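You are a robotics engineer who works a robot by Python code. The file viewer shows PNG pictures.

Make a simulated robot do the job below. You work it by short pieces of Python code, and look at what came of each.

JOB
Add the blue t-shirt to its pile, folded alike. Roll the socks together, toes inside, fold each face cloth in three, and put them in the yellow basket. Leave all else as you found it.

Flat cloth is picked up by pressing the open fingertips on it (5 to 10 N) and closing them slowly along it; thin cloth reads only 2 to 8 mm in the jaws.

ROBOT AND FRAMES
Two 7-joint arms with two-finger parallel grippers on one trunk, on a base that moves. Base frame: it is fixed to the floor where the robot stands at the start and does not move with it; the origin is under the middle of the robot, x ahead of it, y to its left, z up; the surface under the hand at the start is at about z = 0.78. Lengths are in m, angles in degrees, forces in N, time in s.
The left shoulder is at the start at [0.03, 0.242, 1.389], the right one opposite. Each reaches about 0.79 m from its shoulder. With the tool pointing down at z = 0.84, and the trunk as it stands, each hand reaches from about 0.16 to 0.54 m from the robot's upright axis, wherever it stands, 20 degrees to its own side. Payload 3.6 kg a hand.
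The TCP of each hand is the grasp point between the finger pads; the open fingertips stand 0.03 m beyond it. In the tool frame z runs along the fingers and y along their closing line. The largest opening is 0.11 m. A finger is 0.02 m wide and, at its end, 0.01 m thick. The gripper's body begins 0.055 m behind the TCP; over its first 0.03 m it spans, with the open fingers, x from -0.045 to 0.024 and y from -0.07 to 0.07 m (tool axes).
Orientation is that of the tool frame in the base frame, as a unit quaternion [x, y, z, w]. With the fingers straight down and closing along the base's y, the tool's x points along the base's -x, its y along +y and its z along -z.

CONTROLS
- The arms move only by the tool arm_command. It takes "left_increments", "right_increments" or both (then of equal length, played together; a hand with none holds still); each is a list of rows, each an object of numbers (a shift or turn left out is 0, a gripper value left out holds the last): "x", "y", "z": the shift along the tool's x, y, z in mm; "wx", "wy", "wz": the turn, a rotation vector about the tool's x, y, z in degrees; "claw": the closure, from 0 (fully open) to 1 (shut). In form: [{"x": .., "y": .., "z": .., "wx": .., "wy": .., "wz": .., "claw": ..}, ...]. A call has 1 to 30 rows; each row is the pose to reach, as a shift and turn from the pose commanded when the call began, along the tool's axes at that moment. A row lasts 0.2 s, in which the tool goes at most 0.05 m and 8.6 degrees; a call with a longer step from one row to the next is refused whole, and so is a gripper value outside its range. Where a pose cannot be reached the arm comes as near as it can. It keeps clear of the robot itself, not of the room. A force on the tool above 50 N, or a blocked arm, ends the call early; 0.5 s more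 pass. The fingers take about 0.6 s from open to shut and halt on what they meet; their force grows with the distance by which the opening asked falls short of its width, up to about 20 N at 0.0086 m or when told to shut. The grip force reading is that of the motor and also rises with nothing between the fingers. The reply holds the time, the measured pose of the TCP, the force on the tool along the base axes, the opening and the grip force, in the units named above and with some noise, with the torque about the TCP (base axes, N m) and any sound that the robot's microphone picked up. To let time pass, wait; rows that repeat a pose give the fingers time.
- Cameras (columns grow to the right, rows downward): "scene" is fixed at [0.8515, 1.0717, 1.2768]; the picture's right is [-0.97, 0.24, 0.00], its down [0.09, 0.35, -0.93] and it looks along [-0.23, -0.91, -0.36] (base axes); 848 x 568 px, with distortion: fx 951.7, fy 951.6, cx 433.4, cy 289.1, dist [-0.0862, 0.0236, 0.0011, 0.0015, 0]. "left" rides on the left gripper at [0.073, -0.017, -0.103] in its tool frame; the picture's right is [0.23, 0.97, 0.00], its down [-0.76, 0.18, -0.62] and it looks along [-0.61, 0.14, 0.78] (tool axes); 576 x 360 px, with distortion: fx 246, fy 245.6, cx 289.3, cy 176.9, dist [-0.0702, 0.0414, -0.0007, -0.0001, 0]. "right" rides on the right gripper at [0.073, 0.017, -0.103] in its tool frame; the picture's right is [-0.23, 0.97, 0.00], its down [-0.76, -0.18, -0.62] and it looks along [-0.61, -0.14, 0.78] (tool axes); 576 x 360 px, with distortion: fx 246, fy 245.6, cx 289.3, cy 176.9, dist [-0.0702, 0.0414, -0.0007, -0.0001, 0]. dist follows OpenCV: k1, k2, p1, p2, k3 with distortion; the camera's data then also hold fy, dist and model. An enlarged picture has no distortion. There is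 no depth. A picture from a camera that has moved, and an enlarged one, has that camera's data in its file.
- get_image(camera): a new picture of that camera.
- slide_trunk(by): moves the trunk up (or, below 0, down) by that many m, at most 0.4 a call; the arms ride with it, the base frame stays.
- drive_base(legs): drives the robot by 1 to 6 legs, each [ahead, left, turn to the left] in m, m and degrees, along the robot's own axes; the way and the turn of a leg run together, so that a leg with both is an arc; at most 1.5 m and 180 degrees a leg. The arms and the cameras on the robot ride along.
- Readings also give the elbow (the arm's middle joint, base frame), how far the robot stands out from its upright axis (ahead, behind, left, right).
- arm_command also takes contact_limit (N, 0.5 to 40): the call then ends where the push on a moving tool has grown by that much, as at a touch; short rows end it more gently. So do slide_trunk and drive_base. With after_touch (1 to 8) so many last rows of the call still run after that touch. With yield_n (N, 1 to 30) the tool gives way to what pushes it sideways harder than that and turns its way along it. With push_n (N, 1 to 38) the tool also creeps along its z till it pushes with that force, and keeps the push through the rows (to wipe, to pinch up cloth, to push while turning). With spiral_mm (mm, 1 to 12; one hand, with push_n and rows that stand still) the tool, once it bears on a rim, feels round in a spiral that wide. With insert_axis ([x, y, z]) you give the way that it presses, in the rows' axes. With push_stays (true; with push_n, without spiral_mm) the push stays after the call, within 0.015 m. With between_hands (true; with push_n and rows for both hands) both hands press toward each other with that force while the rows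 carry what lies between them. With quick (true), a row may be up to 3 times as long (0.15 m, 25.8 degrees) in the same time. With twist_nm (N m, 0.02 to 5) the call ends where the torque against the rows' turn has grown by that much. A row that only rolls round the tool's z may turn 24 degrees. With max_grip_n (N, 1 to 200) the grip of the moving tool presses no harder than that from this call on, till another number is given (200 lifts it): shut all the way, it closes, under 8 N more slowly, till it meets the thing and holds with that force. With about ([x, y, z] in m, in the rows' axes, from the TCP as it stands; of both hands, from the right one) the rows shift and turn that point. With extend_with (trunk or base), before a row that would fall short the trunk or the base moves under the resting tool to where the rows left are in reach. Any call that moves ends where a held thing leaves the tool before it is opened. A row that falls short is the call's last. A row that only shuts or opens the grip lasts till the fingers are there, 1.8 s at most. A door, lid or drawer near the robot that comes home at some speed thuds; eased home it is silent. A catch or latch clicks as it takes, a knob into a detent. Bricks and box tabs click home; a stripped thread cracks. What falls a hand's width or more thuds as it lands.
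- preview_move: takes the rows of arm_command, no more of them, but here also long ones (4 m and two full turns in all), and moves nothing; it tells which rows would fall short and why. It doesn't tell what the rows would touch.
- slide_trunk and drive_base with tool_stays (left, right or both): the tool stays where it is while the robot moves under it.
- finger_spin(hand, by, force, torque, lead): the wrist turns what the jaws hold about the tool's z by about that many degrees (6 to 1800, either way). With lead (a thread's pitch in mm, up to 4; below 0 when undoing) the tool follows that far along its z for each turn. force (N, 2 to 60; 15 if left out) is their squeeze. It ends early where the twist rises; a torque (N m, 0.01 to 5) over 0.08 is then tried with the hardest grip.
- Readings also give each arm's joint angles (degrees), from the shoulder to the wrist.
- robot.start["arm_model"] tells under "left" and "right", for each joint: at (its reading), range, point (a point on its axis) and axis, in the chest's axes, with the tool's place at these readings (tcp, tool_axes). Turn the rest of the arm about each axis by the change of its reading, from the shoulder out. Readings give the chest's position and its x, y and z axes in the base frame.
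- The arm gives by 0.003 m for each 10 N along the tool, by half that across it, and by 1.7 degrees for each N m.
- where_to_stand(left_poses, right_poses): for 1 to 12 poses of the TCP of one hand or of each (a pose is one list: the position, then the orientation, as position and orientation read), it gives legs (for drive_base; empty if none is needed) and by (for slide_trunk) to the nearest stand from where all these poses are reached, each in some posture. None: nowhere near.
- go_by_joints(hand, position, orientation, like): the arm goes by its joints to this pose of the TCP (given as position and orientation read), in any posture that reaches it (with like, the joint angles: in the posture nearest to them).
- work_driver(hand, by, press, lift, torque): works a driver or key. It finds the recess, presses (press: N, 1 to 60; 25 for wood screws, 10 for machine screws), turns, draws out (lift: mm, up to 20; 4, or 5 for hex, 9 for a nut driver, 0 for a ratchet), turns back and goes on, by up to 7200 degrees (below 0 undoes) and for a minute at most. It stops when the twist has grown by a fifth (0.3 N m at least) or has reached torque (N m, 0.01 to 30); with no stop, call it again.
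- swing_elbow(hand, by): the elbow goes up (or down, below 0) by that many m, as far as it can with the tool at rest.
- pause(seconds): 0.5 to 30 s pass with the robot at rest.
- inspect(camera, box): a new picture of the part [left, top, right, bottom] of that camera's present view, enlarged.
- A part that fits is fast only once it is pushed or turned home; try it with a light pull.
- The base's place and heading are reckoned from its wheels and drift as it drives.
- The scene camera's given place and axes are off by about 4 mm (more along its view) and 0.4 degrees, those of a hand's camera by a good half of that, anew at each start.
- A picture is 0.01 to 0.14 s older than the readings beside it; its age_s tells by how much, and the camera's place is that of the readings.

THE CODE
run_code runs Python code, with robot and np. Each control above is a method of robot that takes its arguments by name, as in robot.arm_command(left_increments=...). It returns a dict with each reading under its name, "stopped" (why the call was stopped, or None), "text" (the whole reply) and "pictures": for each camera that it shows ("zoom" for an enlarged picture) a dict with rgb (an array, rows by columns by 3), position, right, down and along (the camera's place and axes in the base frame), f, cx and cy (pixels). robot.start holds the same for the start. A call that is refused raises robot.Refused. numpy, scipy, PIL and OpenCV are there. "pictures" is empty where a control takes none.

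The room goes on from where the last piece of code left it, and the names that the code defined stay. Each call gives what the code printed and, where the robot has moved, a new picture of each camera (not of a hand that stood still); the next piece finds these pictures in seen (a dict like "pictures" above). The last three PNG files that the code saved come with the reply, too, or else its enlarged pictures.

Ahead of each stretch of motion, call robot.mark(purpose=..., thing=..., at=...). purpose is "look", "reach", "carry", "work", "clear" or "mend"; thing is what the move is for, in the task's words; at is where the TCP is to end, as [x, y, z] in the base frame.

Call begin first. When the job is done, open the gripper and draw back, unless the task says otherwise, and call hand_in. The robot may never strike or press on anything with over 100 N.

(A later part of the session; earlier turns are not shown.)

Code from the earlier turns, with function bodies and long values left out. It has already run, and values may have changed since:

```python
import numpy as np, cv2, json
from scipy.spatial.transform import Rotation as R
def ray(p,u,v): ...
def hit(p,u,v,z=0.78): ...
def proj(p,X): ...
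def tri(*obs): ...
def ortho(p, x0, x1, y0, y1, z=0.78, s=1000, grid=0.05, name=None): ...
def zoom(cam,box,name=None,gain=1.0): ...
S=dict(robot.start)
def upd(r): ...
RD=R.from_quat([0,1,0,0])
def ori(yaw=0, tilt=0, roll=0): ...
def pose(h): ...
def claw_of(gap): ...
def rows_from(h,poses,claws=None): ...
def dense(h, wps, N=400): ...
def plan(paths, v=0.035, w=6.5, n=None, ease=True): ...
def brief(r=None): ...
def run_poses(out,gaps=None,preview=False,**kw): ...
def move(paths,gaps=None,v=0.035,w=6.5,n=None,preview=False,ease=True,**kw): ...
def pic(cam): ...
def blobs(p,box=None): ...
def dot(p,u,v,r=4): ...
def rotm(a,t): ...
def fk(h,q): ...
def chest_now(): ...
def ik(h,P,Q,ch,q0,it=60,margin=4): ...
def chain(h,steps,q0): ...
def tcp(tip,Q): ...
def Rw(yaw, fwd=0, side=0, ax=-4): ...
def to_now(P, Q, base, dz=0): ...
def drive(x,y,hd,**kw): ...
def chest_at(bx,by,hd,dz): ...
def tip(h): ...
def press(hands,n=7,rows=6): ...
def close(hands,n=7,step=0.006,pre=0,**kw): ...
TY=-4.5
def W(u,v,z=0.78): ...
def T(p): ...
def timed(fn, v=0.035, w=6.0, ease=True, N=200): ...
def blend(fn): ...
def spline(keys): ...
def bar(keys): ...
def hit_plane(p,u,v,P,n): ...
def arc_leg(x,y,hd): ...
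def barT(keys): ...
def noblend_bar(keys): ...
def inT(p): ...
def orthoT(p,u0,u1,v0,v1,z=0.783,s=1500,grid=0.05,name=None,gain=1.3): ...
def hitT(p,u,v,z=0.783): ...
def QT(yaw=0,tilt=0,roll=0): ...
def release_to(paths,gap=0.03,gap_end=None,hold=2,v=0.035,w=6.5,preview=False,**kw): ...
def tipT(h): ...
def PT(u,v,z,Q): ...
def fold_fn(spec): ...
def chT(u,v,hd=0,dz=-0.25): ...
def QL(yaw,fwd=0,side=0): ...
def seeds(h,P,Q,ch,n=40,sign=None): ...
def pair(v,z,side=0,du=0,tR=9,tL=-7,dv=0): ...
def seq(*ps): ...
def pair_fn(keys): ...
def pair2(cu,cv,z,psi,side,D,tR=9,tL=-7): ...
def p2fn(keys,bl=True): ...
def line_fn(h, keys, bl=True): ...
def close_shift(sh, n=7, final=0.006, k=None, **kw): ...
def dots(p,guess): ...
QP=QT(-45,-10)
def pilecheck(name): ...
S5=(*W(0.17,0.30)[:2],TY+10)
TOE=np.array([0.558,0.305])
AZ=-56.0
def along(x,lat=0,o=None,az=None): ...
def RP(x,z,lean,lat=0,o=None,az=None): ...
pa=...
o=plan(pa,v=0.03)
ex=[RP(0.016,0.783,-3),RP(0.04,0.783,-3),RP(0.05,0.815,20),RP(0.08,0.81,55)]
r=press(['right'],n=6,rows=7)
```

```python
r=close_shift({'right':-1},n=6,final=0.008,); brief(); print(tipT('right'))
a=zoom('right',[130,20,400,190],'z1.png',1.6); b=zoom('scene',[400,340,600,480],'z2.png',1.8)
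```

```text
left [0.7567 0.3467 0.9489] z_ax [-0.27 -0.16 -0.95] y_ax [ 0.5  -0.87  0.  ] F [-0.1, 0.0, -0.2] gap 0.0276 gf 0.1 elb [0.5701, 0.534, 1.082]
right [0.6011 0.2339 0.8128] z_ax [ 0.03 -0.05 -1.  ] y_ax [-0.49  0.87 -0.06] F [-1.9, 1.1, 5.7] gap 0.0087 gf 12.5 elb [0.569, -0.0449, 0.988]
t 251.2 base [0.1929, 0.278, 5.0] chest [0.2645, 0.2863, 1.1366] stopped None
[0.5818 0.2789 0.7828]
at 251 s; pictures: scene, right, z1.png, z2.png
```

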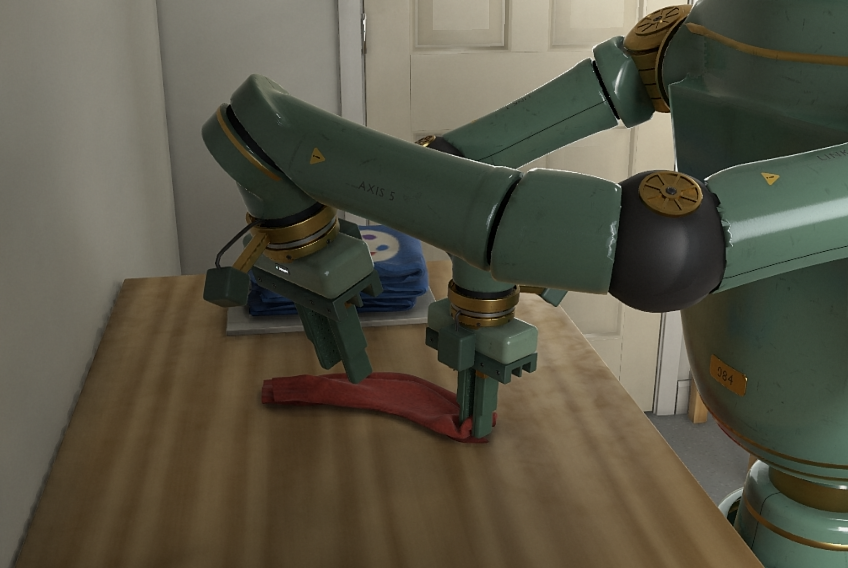

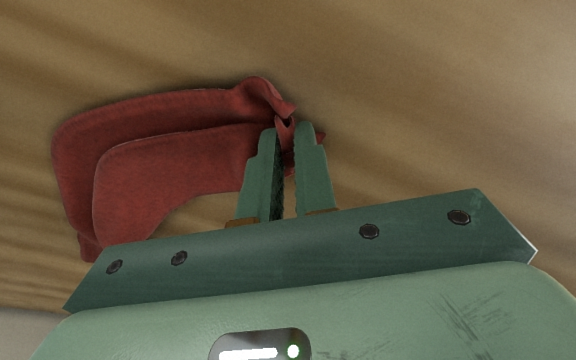

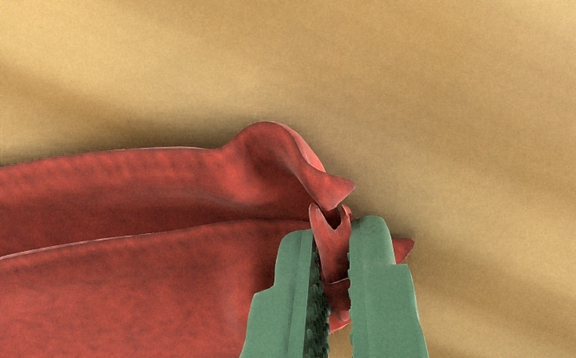

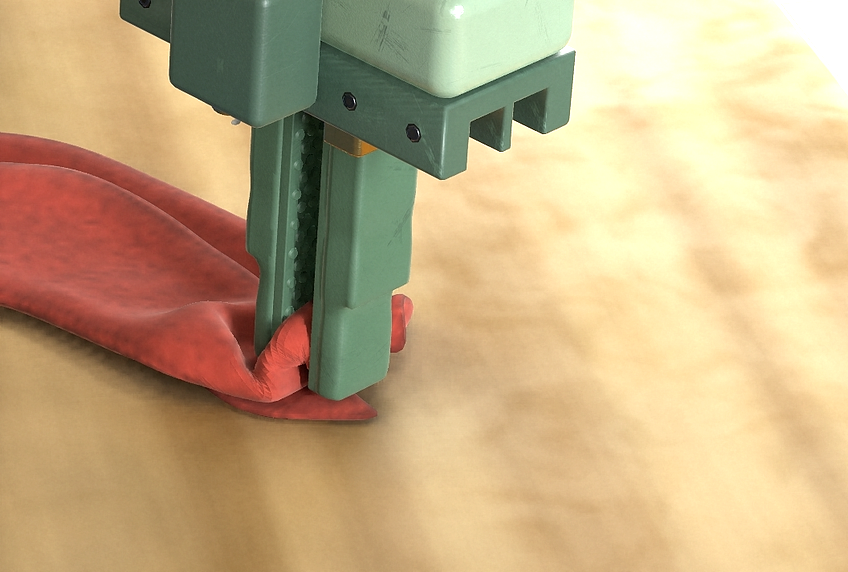

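```python
def roll_fn(keys,o=None,az=None,bl=True,h='right'):
    f=spline(keys)   # x, z, lean, lateral
    g=lambda s:{h:(lambda k:RP(k[0],k[1],k[2],k[3],o,az))(f(s))}
    return blend(g) if bl else g
robot.mark(purpose='work',thing='socks',at=[float(a) for a in RP(0.095,0.806,55)[0]])
o=timed(roll_fn([[0.035,0.783,-3,0.005],[0.040,0.815,10,0.005],[0.06,0.83,28,0.005]]),v=0.012,w=6)
r=run_poses(o); brief()
a=zoom('right',[130,20,400,190],'z1.png',1.6); b=zoom('scene',[380,330,580,470],'z2.png',1.8); c=zoom('left',[200,90,400,215],'z3.png',1.6)
```

```text
left [0.7571 0.3465 0.9487] z_ax [-0.27 -0.16 -0.95] y_ax [ 0.5  -0.87  0.  ] F [-0.1, 0.0, -0.1] gap 0.0276 gf 0.1 elb [0.5701, 0.534, 1.082]
right [0.6207 0.1965 0.8537] z_ax [-0.24  0.41 -0.88] y_ax [-0.44  0.76  0.47] F [-0.7, -0.3, 0.0] gap 0.0083 gf 10.9 elb [0.5182, -0.1269, 0.98]
t 253.8 base [0.193, 0.278, 5.0] chest [0.2649, 0.286, 1.1365] stopped None
at 254 s; pictures: scene, right, z1.png, z2.png, z3.png
```

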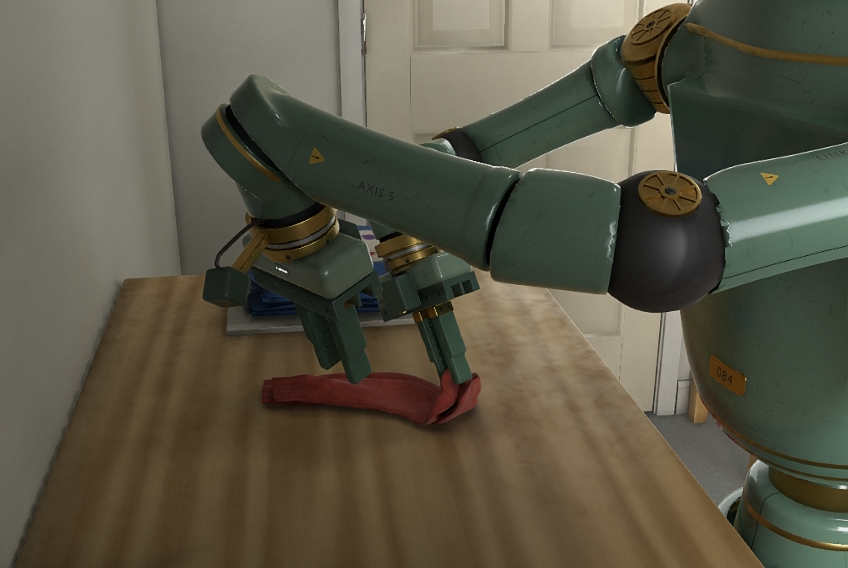

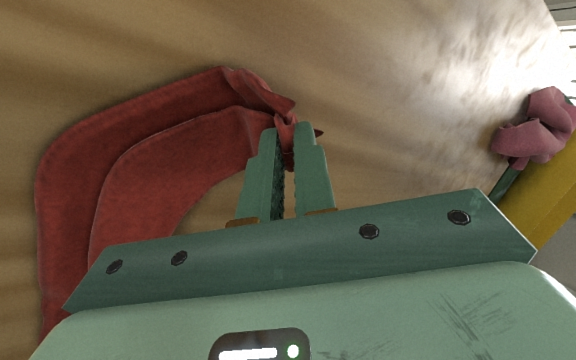

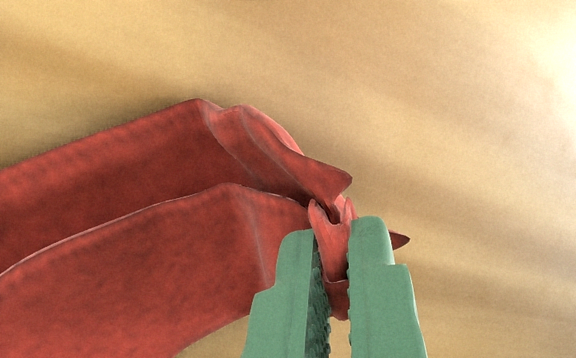

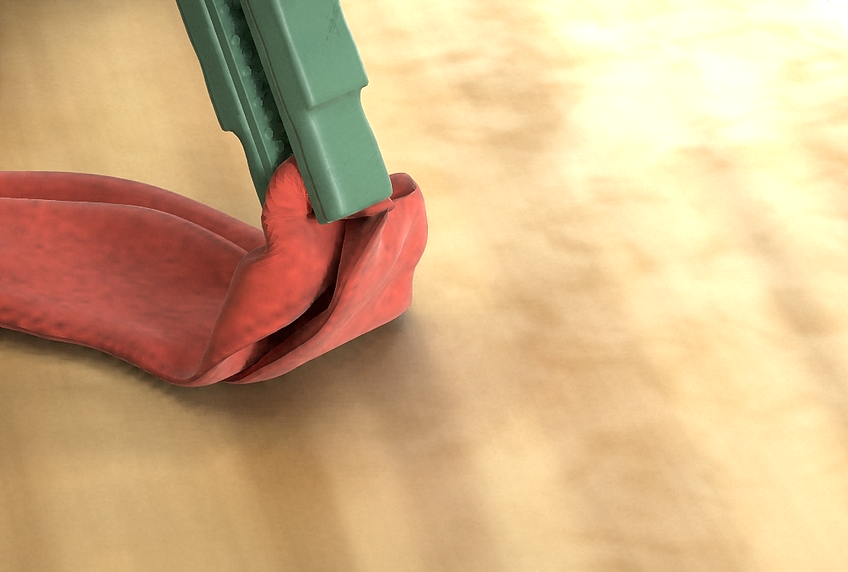

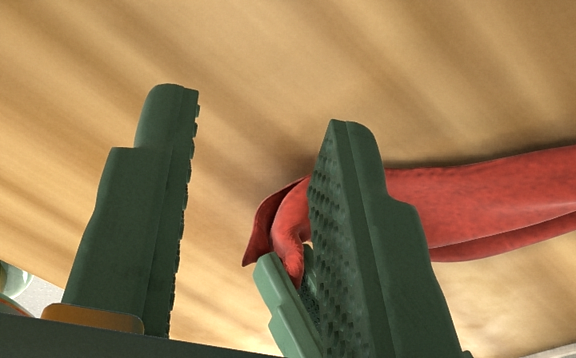

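```python
o=timed(roll_fn([[0.06,0.83,28,0.005],[0.092,0.822,45,0.005],[0.110,0.803,55,0.005]]),v=0.012,w=6)
r=run_poses(o); brief()
a=zoom('right',[130,20,400,190],'z1.png',1.6); b=zoom('scene',[350,320,550,460],'z2.png',1.8); c=zoom('left',[200,90,400,215],'z3.png',1.6)
```

```text
left [0.7572 0.3466 0.9487] z_ax [-0.27 -0.16 -0.95] y_ax [ 0.5  -0.87  0.  ] F [-0.1, -0.3, -0.1] gap 0.0276 gf 0.1 elb [0.5701, 0.534, 1.082]
right [0.6512 0.1462 0.8209] z_ax [-0.4   0.71 -0.58] y_ax [-0.28  0.5   0.82] F [-1.0, -0.5, 0.8] gap 0.0079 gf 9.9 elb [0.481, -0.14, 0.952]
t 255.7 base [0.193, 0.278, 5.0] chest [0.2648, 0.286, 1.1369] stopped None
at 256 s; pictures: scene, right, z1.png, z2.png, z3.png
```

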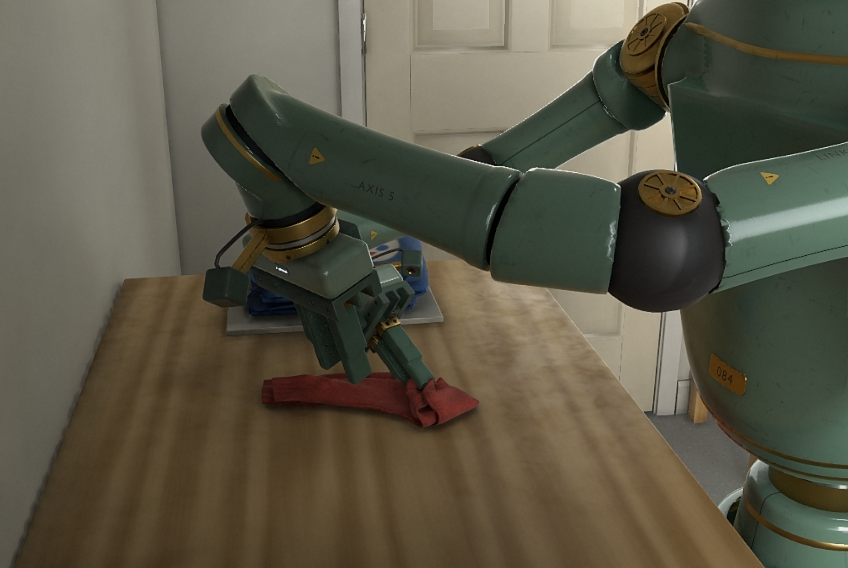

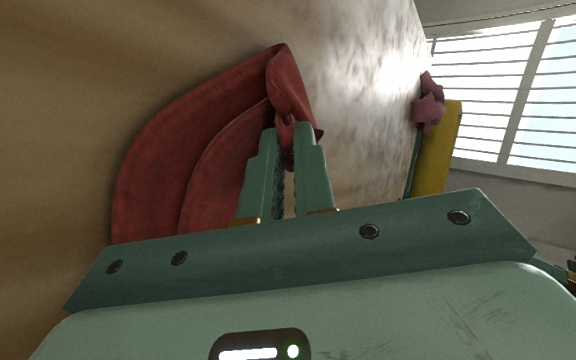

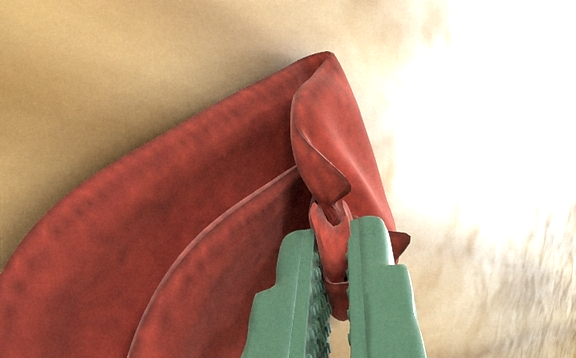

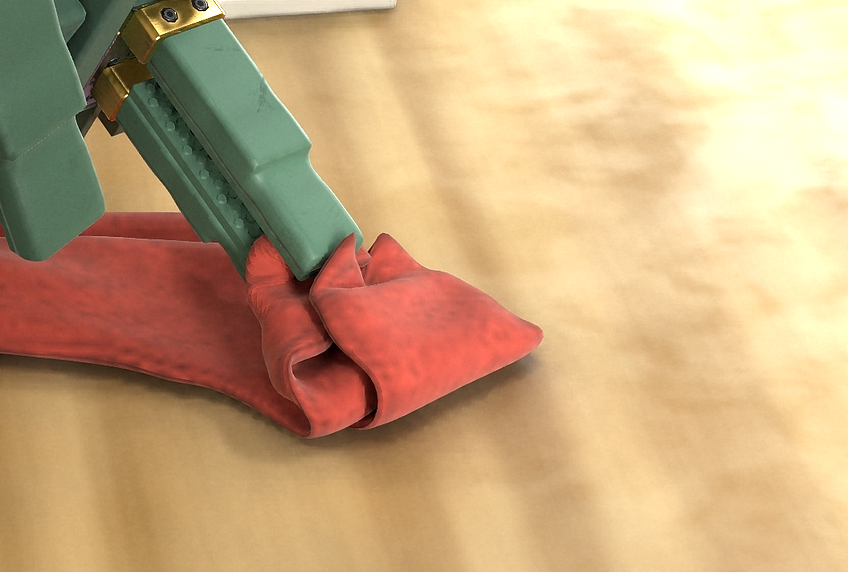

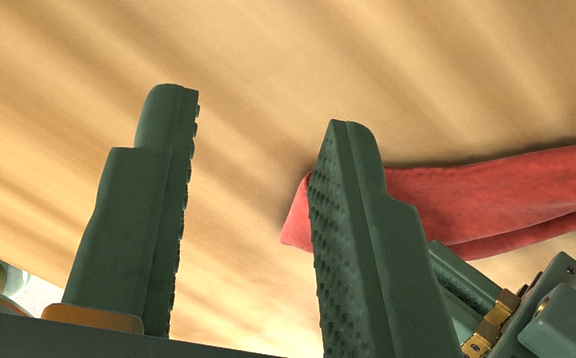

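```python
o={'right':[RP(0.113,0.807,55,0.005)]*2+[RP(0.118,0.810,55,0.005),RP(0.128,0.814,54,0.005),RP(0.140,0.822,52,0.005)]}
r=run_poses(o,{'right':[0.022]*5}); brief()
a=zoom('right',[130,0,400,190],'z1.png',1.6); b=zoom('scene',[350,320,550,460],'z2.png',1.8); c=zoom('left',[200,90,400,215],'z3.png',1.6)
```

```text
left [0.7571 0.3465 0.9487] z_ax [-0.27 -0.16 -0.95] y_ax [ 0.5  -0.87  0.  ] F [-0.2, -0.3, 0.0] gap 0.0276 gf 0.0 elb [0.5701, 0.534, 1.082]
right [0.6649 0.1194 0.8399] z_ax [-0.39  0.69 -0.61] y_ax [-0.3   0.53  0.79] F [-0.9, -0.9, 0.0] gap 0.0219 gf 0.0 elb [0.4849, -0.1519, 0.97]
t 257.3 base [0.193, 0.278, 5.0] chest [0.2647, 0.286, 1.1369] stopped None
at 258 s; pictures: scene, right, z1.png, z2.png, z3.png
```

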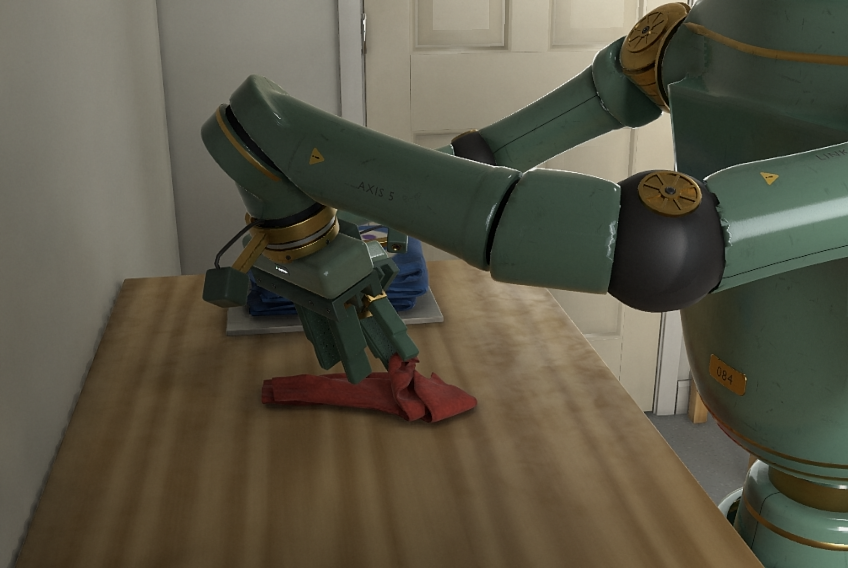

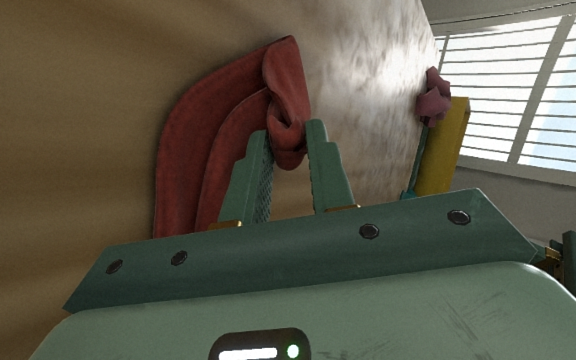

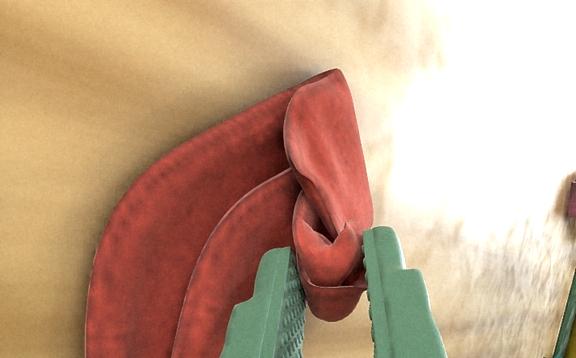

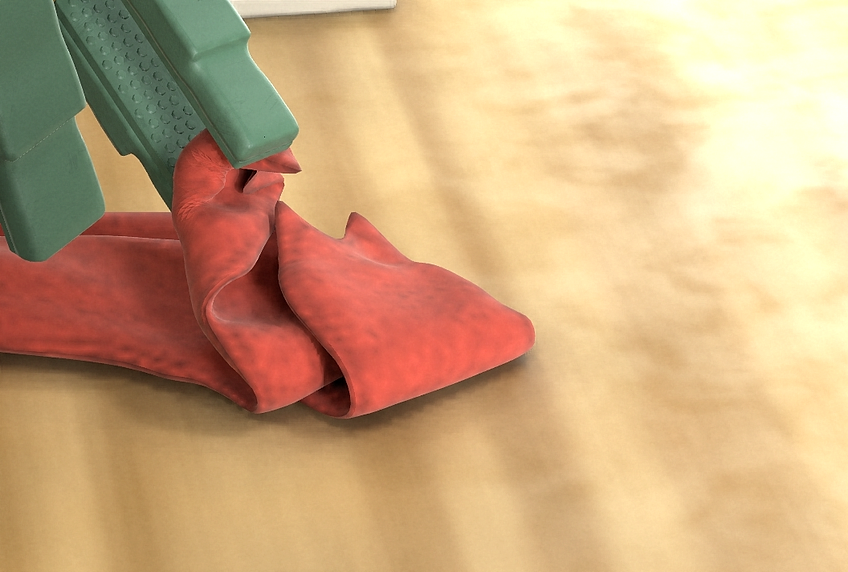

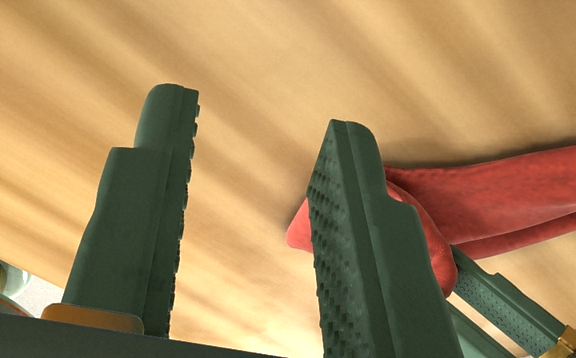

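```python
o={'right':[RP(0.132,0.826,52,0.005),RP(0.130,0.830,52,0.005),RP(0.140,0.834,50,0.005),RP(0.155,0.845,46,0.005),RP(0.165,0.865,38,0.005)]}
r=run_poses(o,{'right':[0.04,0.052,0.052,0.052,0.052]}); brief()
a=zoom('right',[130,0,400,190],'z1.png',1.6); b=zoom('scene',[350,320,550,460],'z2.png',1.8); c=zoom('left',[200,90,400,215],'z3.png',1.6)
```

```text
left [0.7571 0.3465 0.9485] z_ax [-0.27 -0.16 -0.95] y_ax [ 0.5  -0.87  0.  ] F [-0.2, -0.2, 0.3] gap 0.0276 gf 0.1 elb [0.5687, 0.534, 1.0821]
right [0.6749 0.1029 0.8889] z_ax [-0.3   0.53 -0.79] y_ax [-0.38  0.69  0.61] F [-0.5, -0.4, 0.3] gap 0.0519 gf 0.0 elb [0.4991, -0.1679, 1.0101]
t 259.0 base [0.1929, 0.278, 5.0] chest [0.2648, 0.286, 1.1369] stopped None
at 259 s; pictures: scene, right, z1.png, z2.png, z3.png
```

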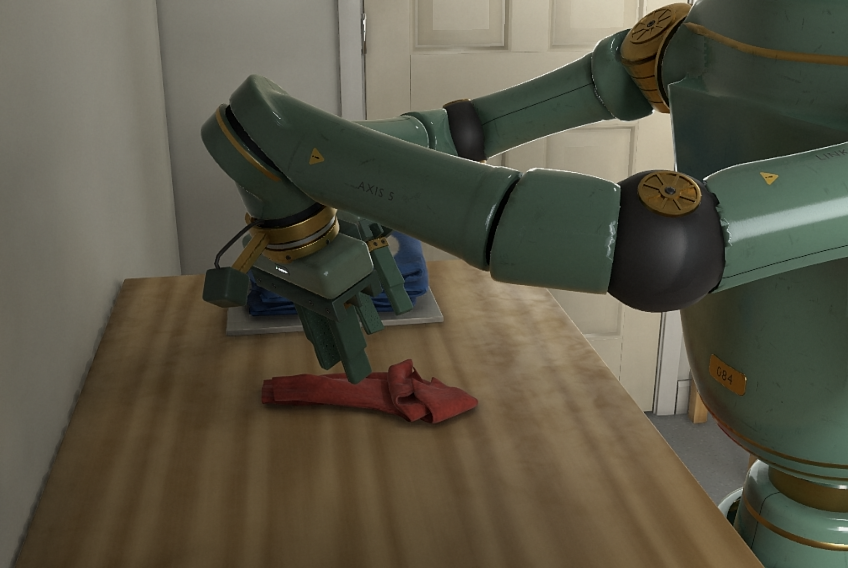

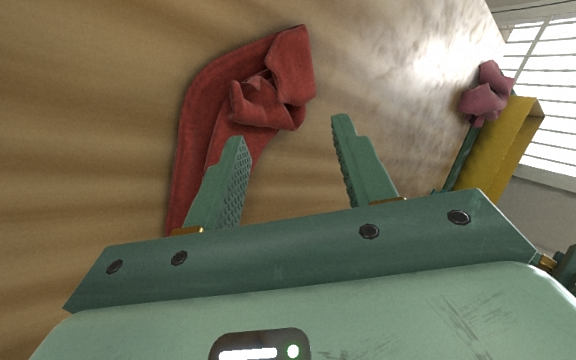

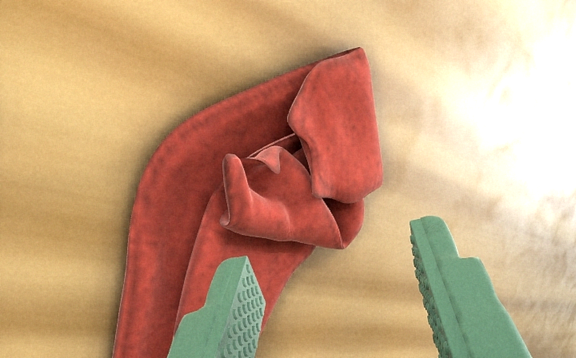

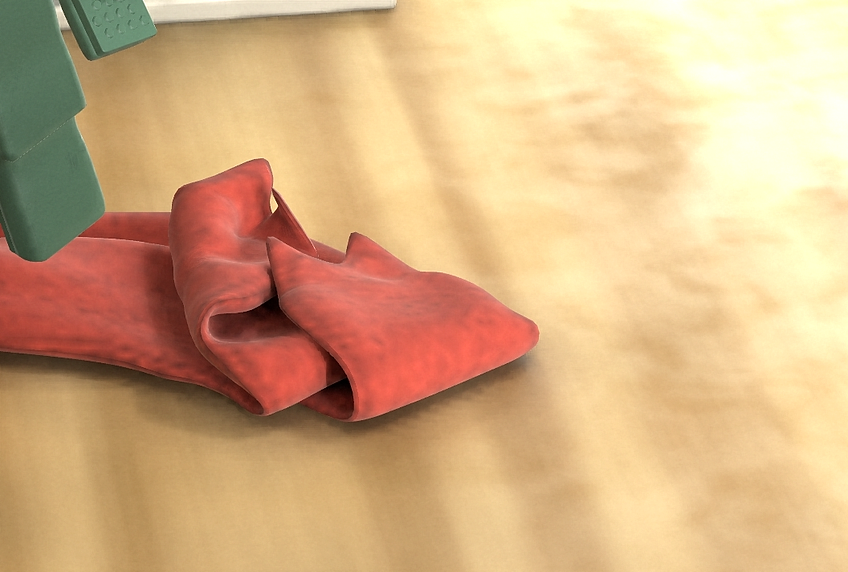

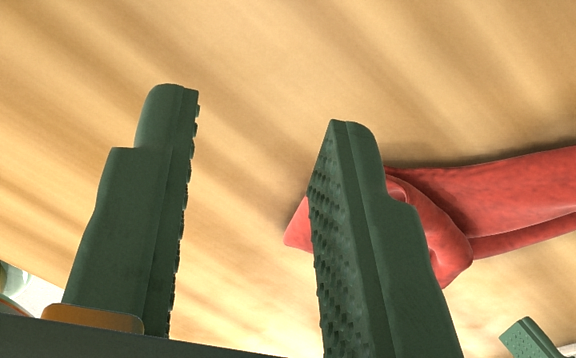

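```python
def loc(X,o=None,az=None):
    t=T(X); o=TOE if o is None else np.array(o); a_=np.radians(AZ if az is None else az); d=t[:2]-o
    return np.array([d@[np.cos(a_),np.sin(a_)],d@[-np.sin(a_),np.cos(a_)],t[2]])
for nm,s_,r_ in[('outer fold sole',(538,332),(360,48)),('outer fold instep',(352,418),(381,185)),('inner fold instep',(264,412),(345,248)),('tip1',(354,234),(288,121)),('tip2',(268,238),(313,197)),('inner top',(266,160),(228,156))]:
    X,e=tri((b,*s_),(a,*r_)); print(nm,loc(X),T(X),np.round(e,4))
P26={k:pic(k) for k in('right','scene')}
orthoT(P26['right'],0.52,0.85,0.08,0.34,name='o1.png',s=2400,z=0.79,grid=0.025,gain=1.5)
```

```text
outer fold sole [ 0.0716 -0.0413  0.7858] [0.5638 0.2225 0.7858] [0.0035 0.0035]
outer fold instep [0.0736 0.0259 0.7852] [0.6206 0.2584 0.7852] [0.003 0.003]
inner fold instep [0.1006 0.0436 0.7835] [0.6503 0.246  0.7835] [0.0113 0.0113]
tip1 [ 0.129  -0.0277  0.8001] [0.6071 0.1825 0.8001] [0.0029 0.0029]
tip2 [0.1317 0.0028 0.8087] [0.634  0.1974 0.8087] [0.0035 0.0035]
inner top [ 0.1645 -0.0275  0.811 ] [0.6272 0.1532 0.811 ] [0.0027 0.0027]
at 259 s; pictures: o1.png
```

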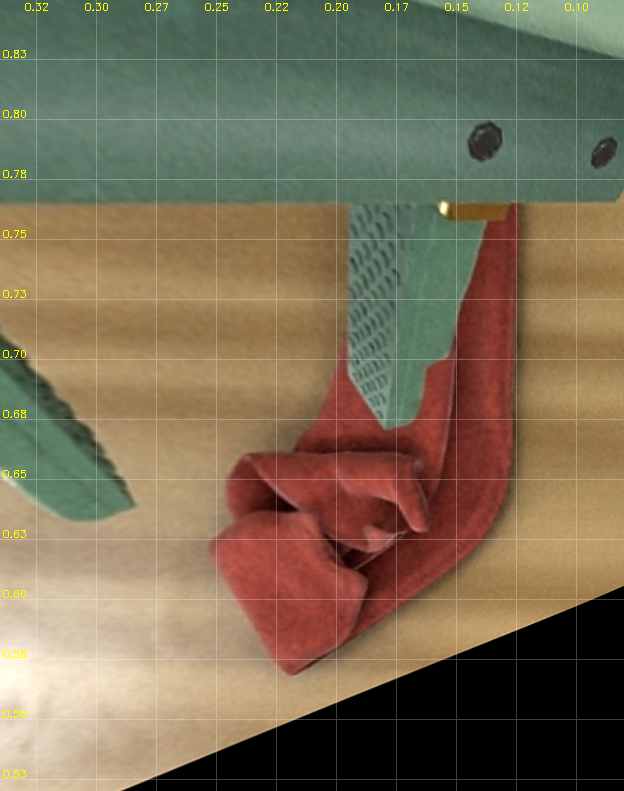

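```python
pa={'right':[RP(0.125,0.875,12,0.002),RP(0.102,0.835,-3,0.002)],'left':[PT(0.66,0.50,0.96,QT(-110,10)),PT(0.50,0.62,0.97,QT(-70,5))]}
o=plan(pa,v=0.04,w=7.5)
r=run_poses(o,preview=True)
if 'every row' in r['text']:
    robot.mark(purpose='reach',thing='socks',at=[float(a) for a in RP(0.102,0.785,-3)[0]])
    r=run_poses(o,gaps={'right':0.066}); brief()
    a=zoom('right',[130,0,400,190],'z1.png',1.6); b=zoom('scene',[330,320,530,460],'z2.png',1.8)
    P27={k:pic(k) for k in('right','scene')}
    orthoT(P27['right'],0.52,0.85,0.08,0.34,name='o1.png',s=2400,z=0.79,grid=0.025,gain=1.5)
```

```text
13 rows; every row is in reach
left [0.547  0.5815 1.0007] z_ax [ 0.02 -0.08 -1.  ] y_ax [0.97 0.26 0.  ] F [-0.2, 0.0, 0.0] gap 0.0276 gf 0.2 elb [0.37, 0.8218, 1.1339]
right [0.6306 0.1741 0.8651] z_ax [ 0.03 -0.05 -1.  ] y_ax [-0.49  0.87 -0.06] F [-0.1, -0.5, 0.0] gap 0.065 gf 0.0 elb [0.563, -0.0989, 1.028]
t 262.3 base [0.193, 0.278, 5.0] chest [0.2647, 0.2861, 1.137] stopped None
at 262 s; pictures: scene, right, left, z1.png, z2.png, o1.png
```

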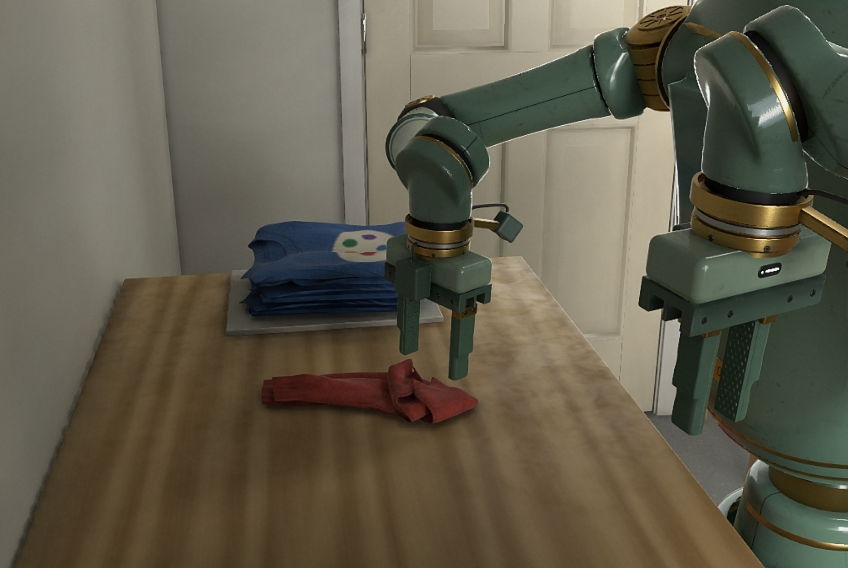

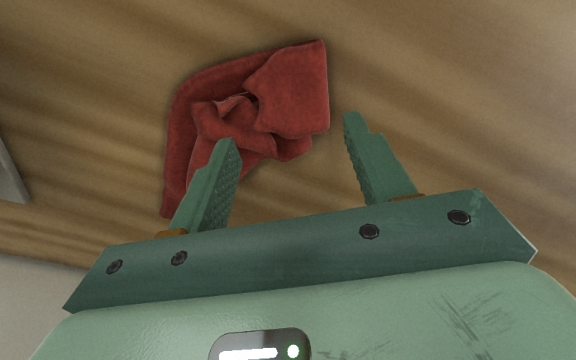

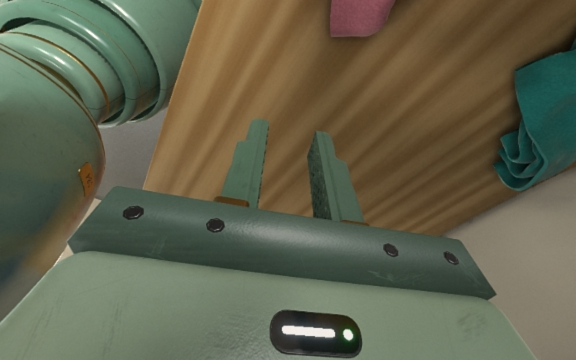

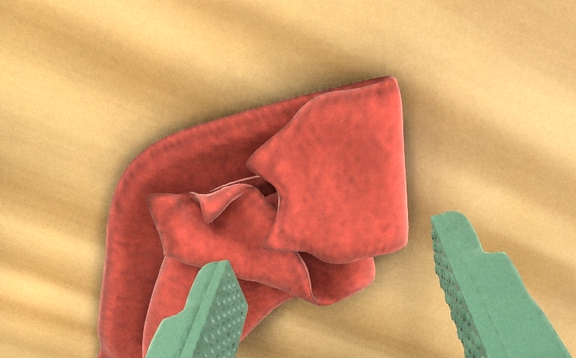

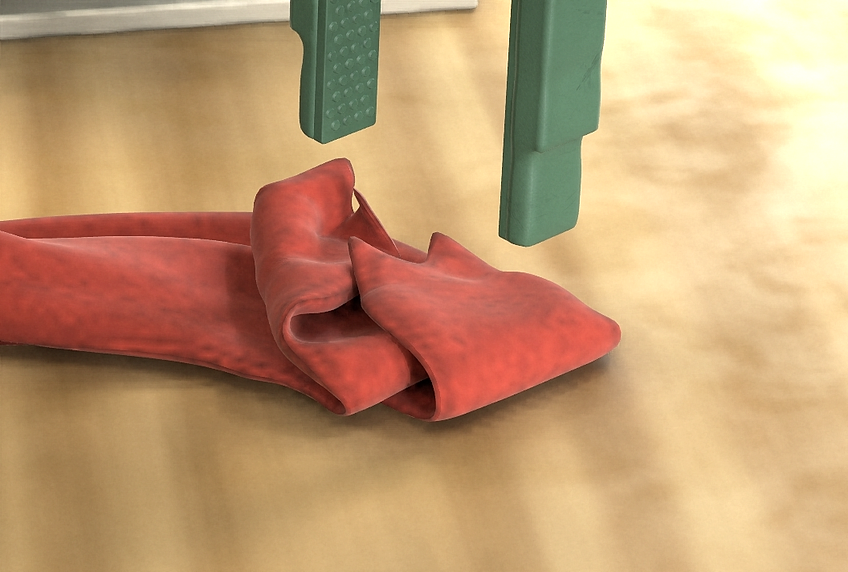

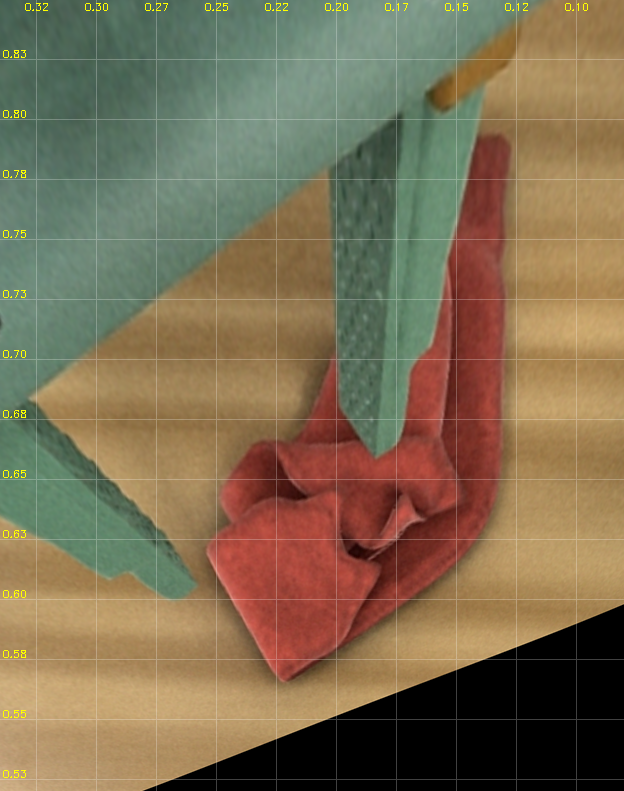

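```python
r=move({'right':[RP(0.103,0.797,-3,0.002)]},v=0.012)
r=press(['right'],n=4,rows=7); brief()
def close_to(h,gap,sh=-1,n=4,step=0.005):
    g=S[h+'_finger_gap']; k=int(np.ceil((g-gap)/step)); rows=[]
    for i in range(k):
        gi=g+(gap-g)*(i+1)/k; rows.append({'y':round((sh if sh else 0.1)*(g-gi)/2*1000,2),'claw':round(claw_of(gi),4)})
    rows+=[dict(rows[-1])]
    return upd(robot.arm_command(**{h+'_increments':rows},**({'push_n':n} if n else {})))
r=close_to('right',0.019); brief(); print(loc(tip('right')))
a=zoom('right',[130,0,400,190],'z1.png',1.6); b=zoom('scene',[330,320,530,460],'z2.png',1.8)
```

```text
left [0.5472 0.5817 1.0007] z_ax [ 0.02 -0.08 -1.  ] y_ax [0.97 0.26 0.  ] F [-0.2, -0.2, 0.1] gap 0.0276 gf 0.1 elb [0.37, 0.822, 1.134]
right [0.6327 0.1731 0.8171] z_ax [ 0.02 -0.05 -1.  ] y_ax [-0.49  0.87 -0.05] F [-0.6, -0.7, 1.2] gap 0.065 gf 0.0 elb [0.547, -0.096, 0.9939]
t 265.7 base [0.193, 0.278, 5.0] chest [0.264, 0.2862, 1.138] stopped None
left [0.547  0.5818 1.0006] z_ax [ 0.02 -0.08 -1.  ] y_ax [0.97 0.26 0.  ] F [-0.1, -0.1, 0.1] gap 0.0276 gf 0.0 elb [0.37, 0.822, 1.134]
right [0.6435 0.1531 0.8157] z_ax [ 0.03 -0.05 -1.  ] y_ax [-0.49  0.87 -0.05] F [-0.8, 0.7, 3.7] gap 0.0184 gf 0.4 elb [0.5389, -0.1101, 0.996]
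t 268.4 base [0.193, 0.278, 5.0] chest [0.2638, 0.2864, 1.138] stopped None
[0.1261 0.0024 0.7857]
at 268 s; pictures: scene, right, z1.png, z2.png
```

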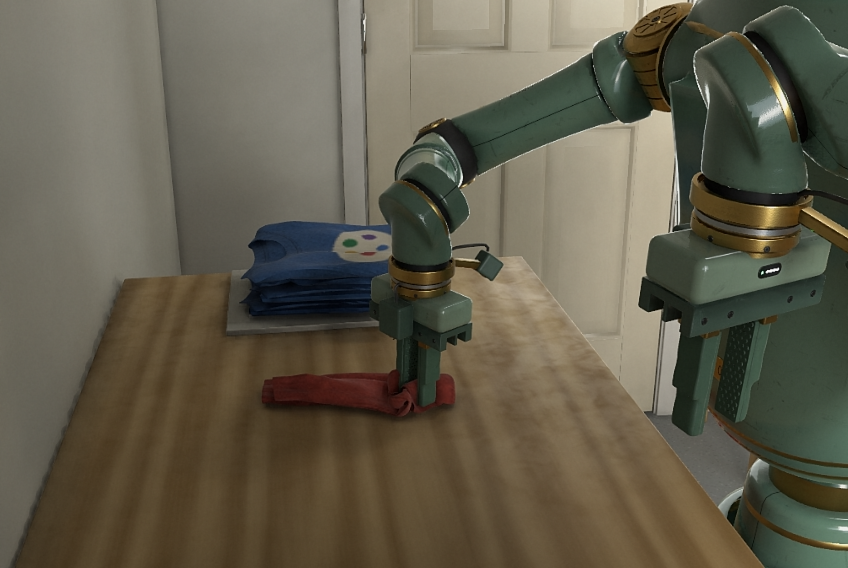

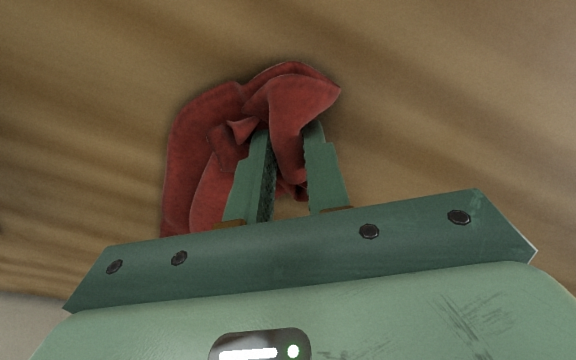

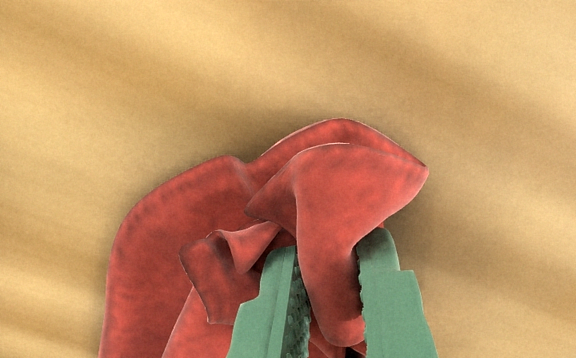

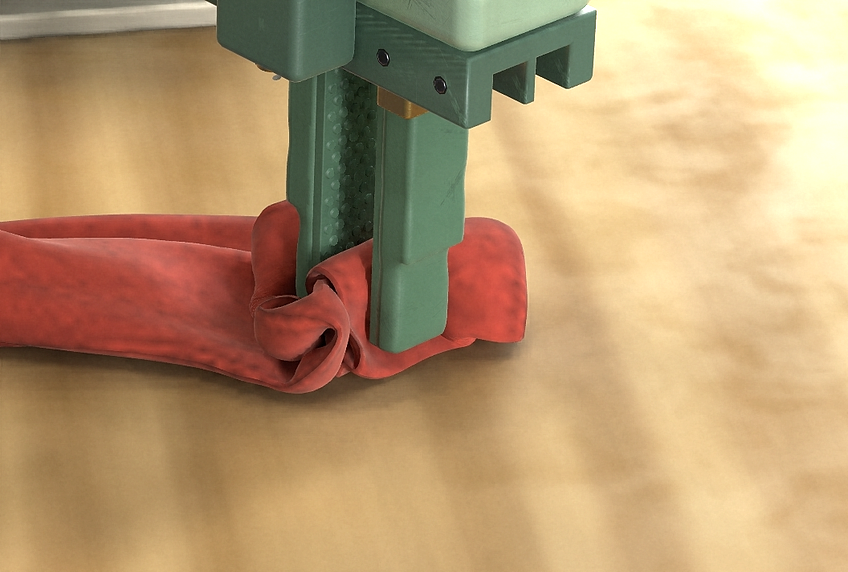

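```python
def QH(az,spin,el=0):
    # tool z at azimuth az (table axes), el below level; spin 0: tool x points down
    return R.from_euler('z',TY+az,degrees=True)*R.from_euler('y',-(90-el),degrees=True)*RD*R.from_euler('z',spin,degrees=True)
def spin_test(h,P,az,s0,s1,el=0,step=24):
    n=int(abs(s1-s0)//step)
    poses=[(P,QH(az,s0,el))]+[(P,QH(az,s0+np.sign(s1-s0)*step*(i+1),el)) for i in range(min(n,29))]
    try:
        r=robot.preview_move(**{h+'_increments':rows_from(h,poses)}); print(h,az,s0,s1,r['text'][:330])
    except robot.Refused as ex: print('refused',ex)
P=W(0.643,0.307,0.955)
print(np.degrees((pose('left')[1].inv()*QH(-60,0)).magnitude()))
spin_test('left',P,-60,0,600); spin_test('left',P,-60,0,-600)
for s in(0,):
    q,e,a,pts=ik('left',P,QH(-60,s),chest_now(),S['left_joint angles'],it=200); print(q,e,a,T(pts[3]))
```

```text
85.75767230379414
left -60 0 600 left hand would fall short: row 24 (row 24: the arm would meet the robot's body; short by 0.0 m and 253.0 degrees; another posture of the arm reaches the last pose; with extend_with the robot looks for a place from which the rows are in reach)
left -60 0 -600 every row is in reach
[ 48.1356  27.9584 -62.4468 112.176   61.1383 -14.733   -7.1718] 2.727353375454241e-05 0.05336480136033042 [0.3767 0.701  0.9124]
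at 268 s; pictures: scene
```

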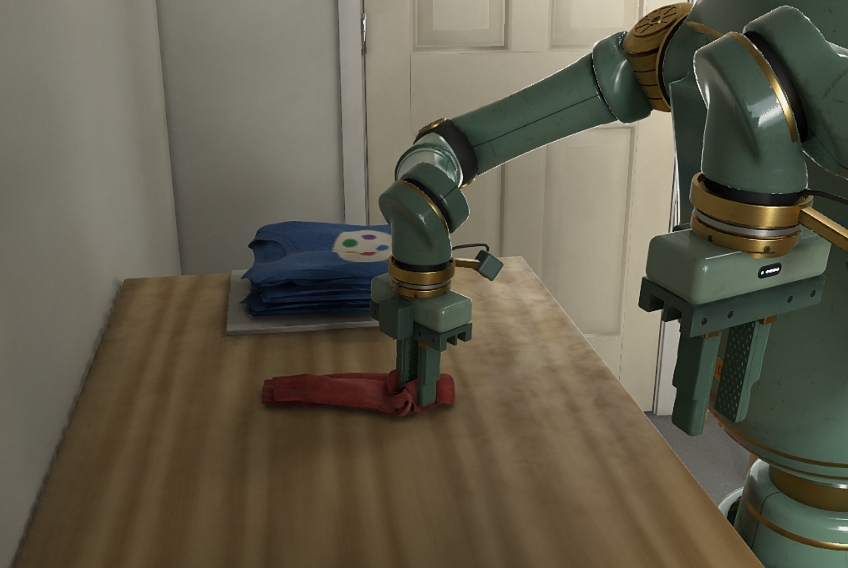

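```python
robot.mark(purpose='mend',thing='socks',at=[float(a) for a in RP(0.09,0.84,-25)[0]])
o={'right':[RP(0.118,0.787,-3,0.002),RP(0.108,0.787,-3,0.002),RP(0.104,0.788,-3,0.002),RP(0.103,0.805,-5,0.002),RP(0.10,0.828,-11,0.002),RP(0.095,0.84,-18,0.002),RP(0.09,0.842,-25,0.002)]}
r=run_poses(o,preview=True)
if 'every row' in r['text']:
    r=run_poses(o,{'right':[0.035,0.055,0.063,0.063,0.063,0.05,0.04]}); brief()
    a=zoom('right',[130,0,400,190],'z1.png',1.6); b=zoom('scene',[330,320,530,460],'z2.png',1.8)
    P28={k:pic(k) for k in('right','scene')}
    orthoT(P28['right'],0.52,0.85,0.08,0.34,name='o1.png',s=2400,z=0.79,grid=0.025,gain=1.5)
```

```text
7 rows; every row is in reach
left [0.5473 0.5816 1.0006] z_ax [ 0.02 -0.08 -1.  ] y_ax [0.97 0.26 0.  ] F [-0.1, 0.0, -0.1] gap 0.0276 gf 0.1 elb [0.37, 0.822, 1.134]
right [0.6211 0.1938 0.8684] z_ax [ 0.2  -0.37 -0.91] y_ax [-0.45  0.79 -0.42] F [0.0, 0.3, 0.0] gap 0.0399 gf 0.1 elb [0.6059, -0.0231, 1.076]
t 270.3 base [0.193, 0.278, 5.0] chest [0.2644, 0.2861, 1.1373] stopped None
at 270 s; pictures: scene, right, z1.png, z2.png, o1.png
```

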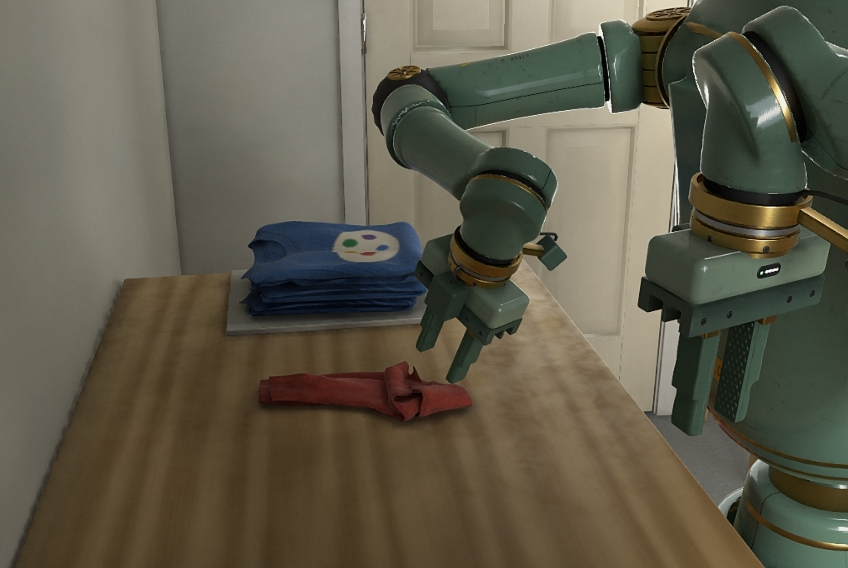

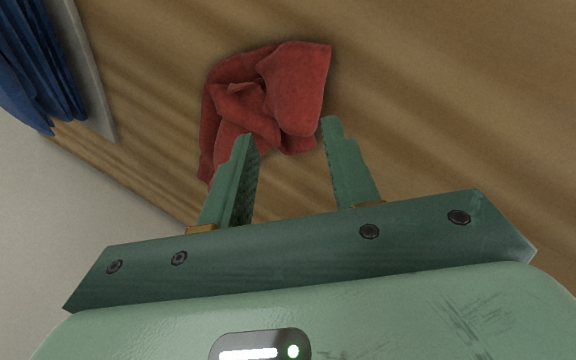

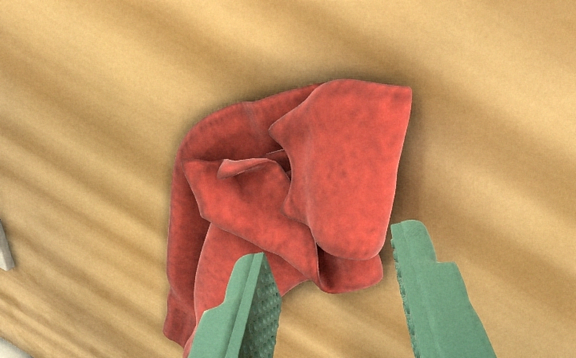

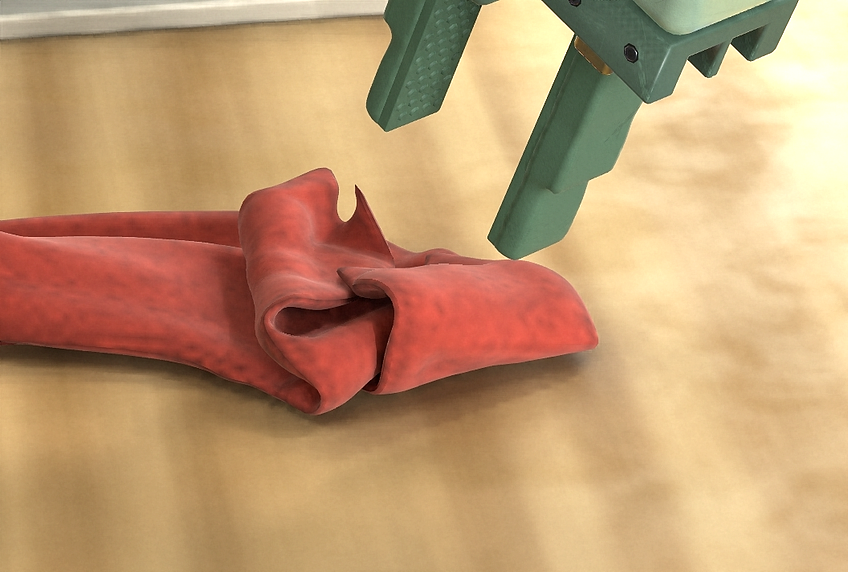

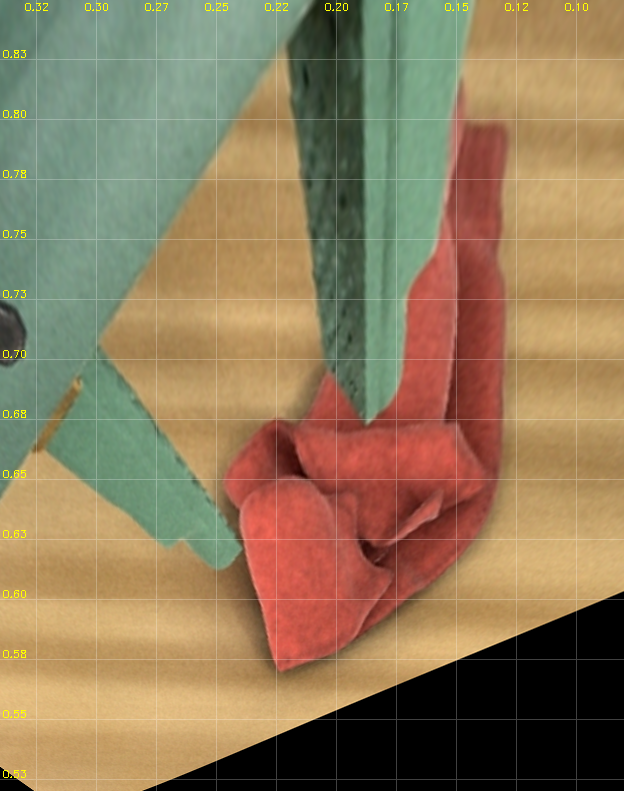

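```python
robot.mark(purpose='reach',thing='socks',at=[float(a) for a in RP(0.10,0.785,-8)[0]])
r=move({'right':[RP(0.094,0.815,-12,0.003),RP(0.0985,0.795,-7,0.003)]},v=0.012,gaps={'right':0.04})
r=press(['right'],n=4,rows=7); brief()
a=zoom('right',[130,0,400,190],'z1.png',1.6); b=zoom('scene',[330,320,530,460],'z2.png',1.8)
```

```text
left [0.5472 0.5817 1.0006] z_ax [ 0.02 -0.08 -1.  ] y_ax [0.97 0.26 0.  ] F [-0.1, -0.1, 0.5] gap 0.0276 gf 0.1 elb [0.37, 0.822, 1.134]
right [0.63   0.1779 0.8156] z_ax [ 0.06 -0.1  -0.99] y_ax [-0.49  0.86 -0.12] F [-0.4, -0.6, 1.2] gap 0.0398 gf 0.1 elb [0.5547, -0.085, 0.9941]
t 273.7 base [0.193, 0.278, 5.0] chest [0.2647, 0.2863, 1.1363] stopped None
at 274 s; pictures: scene, right, z1.png, z2.png
```

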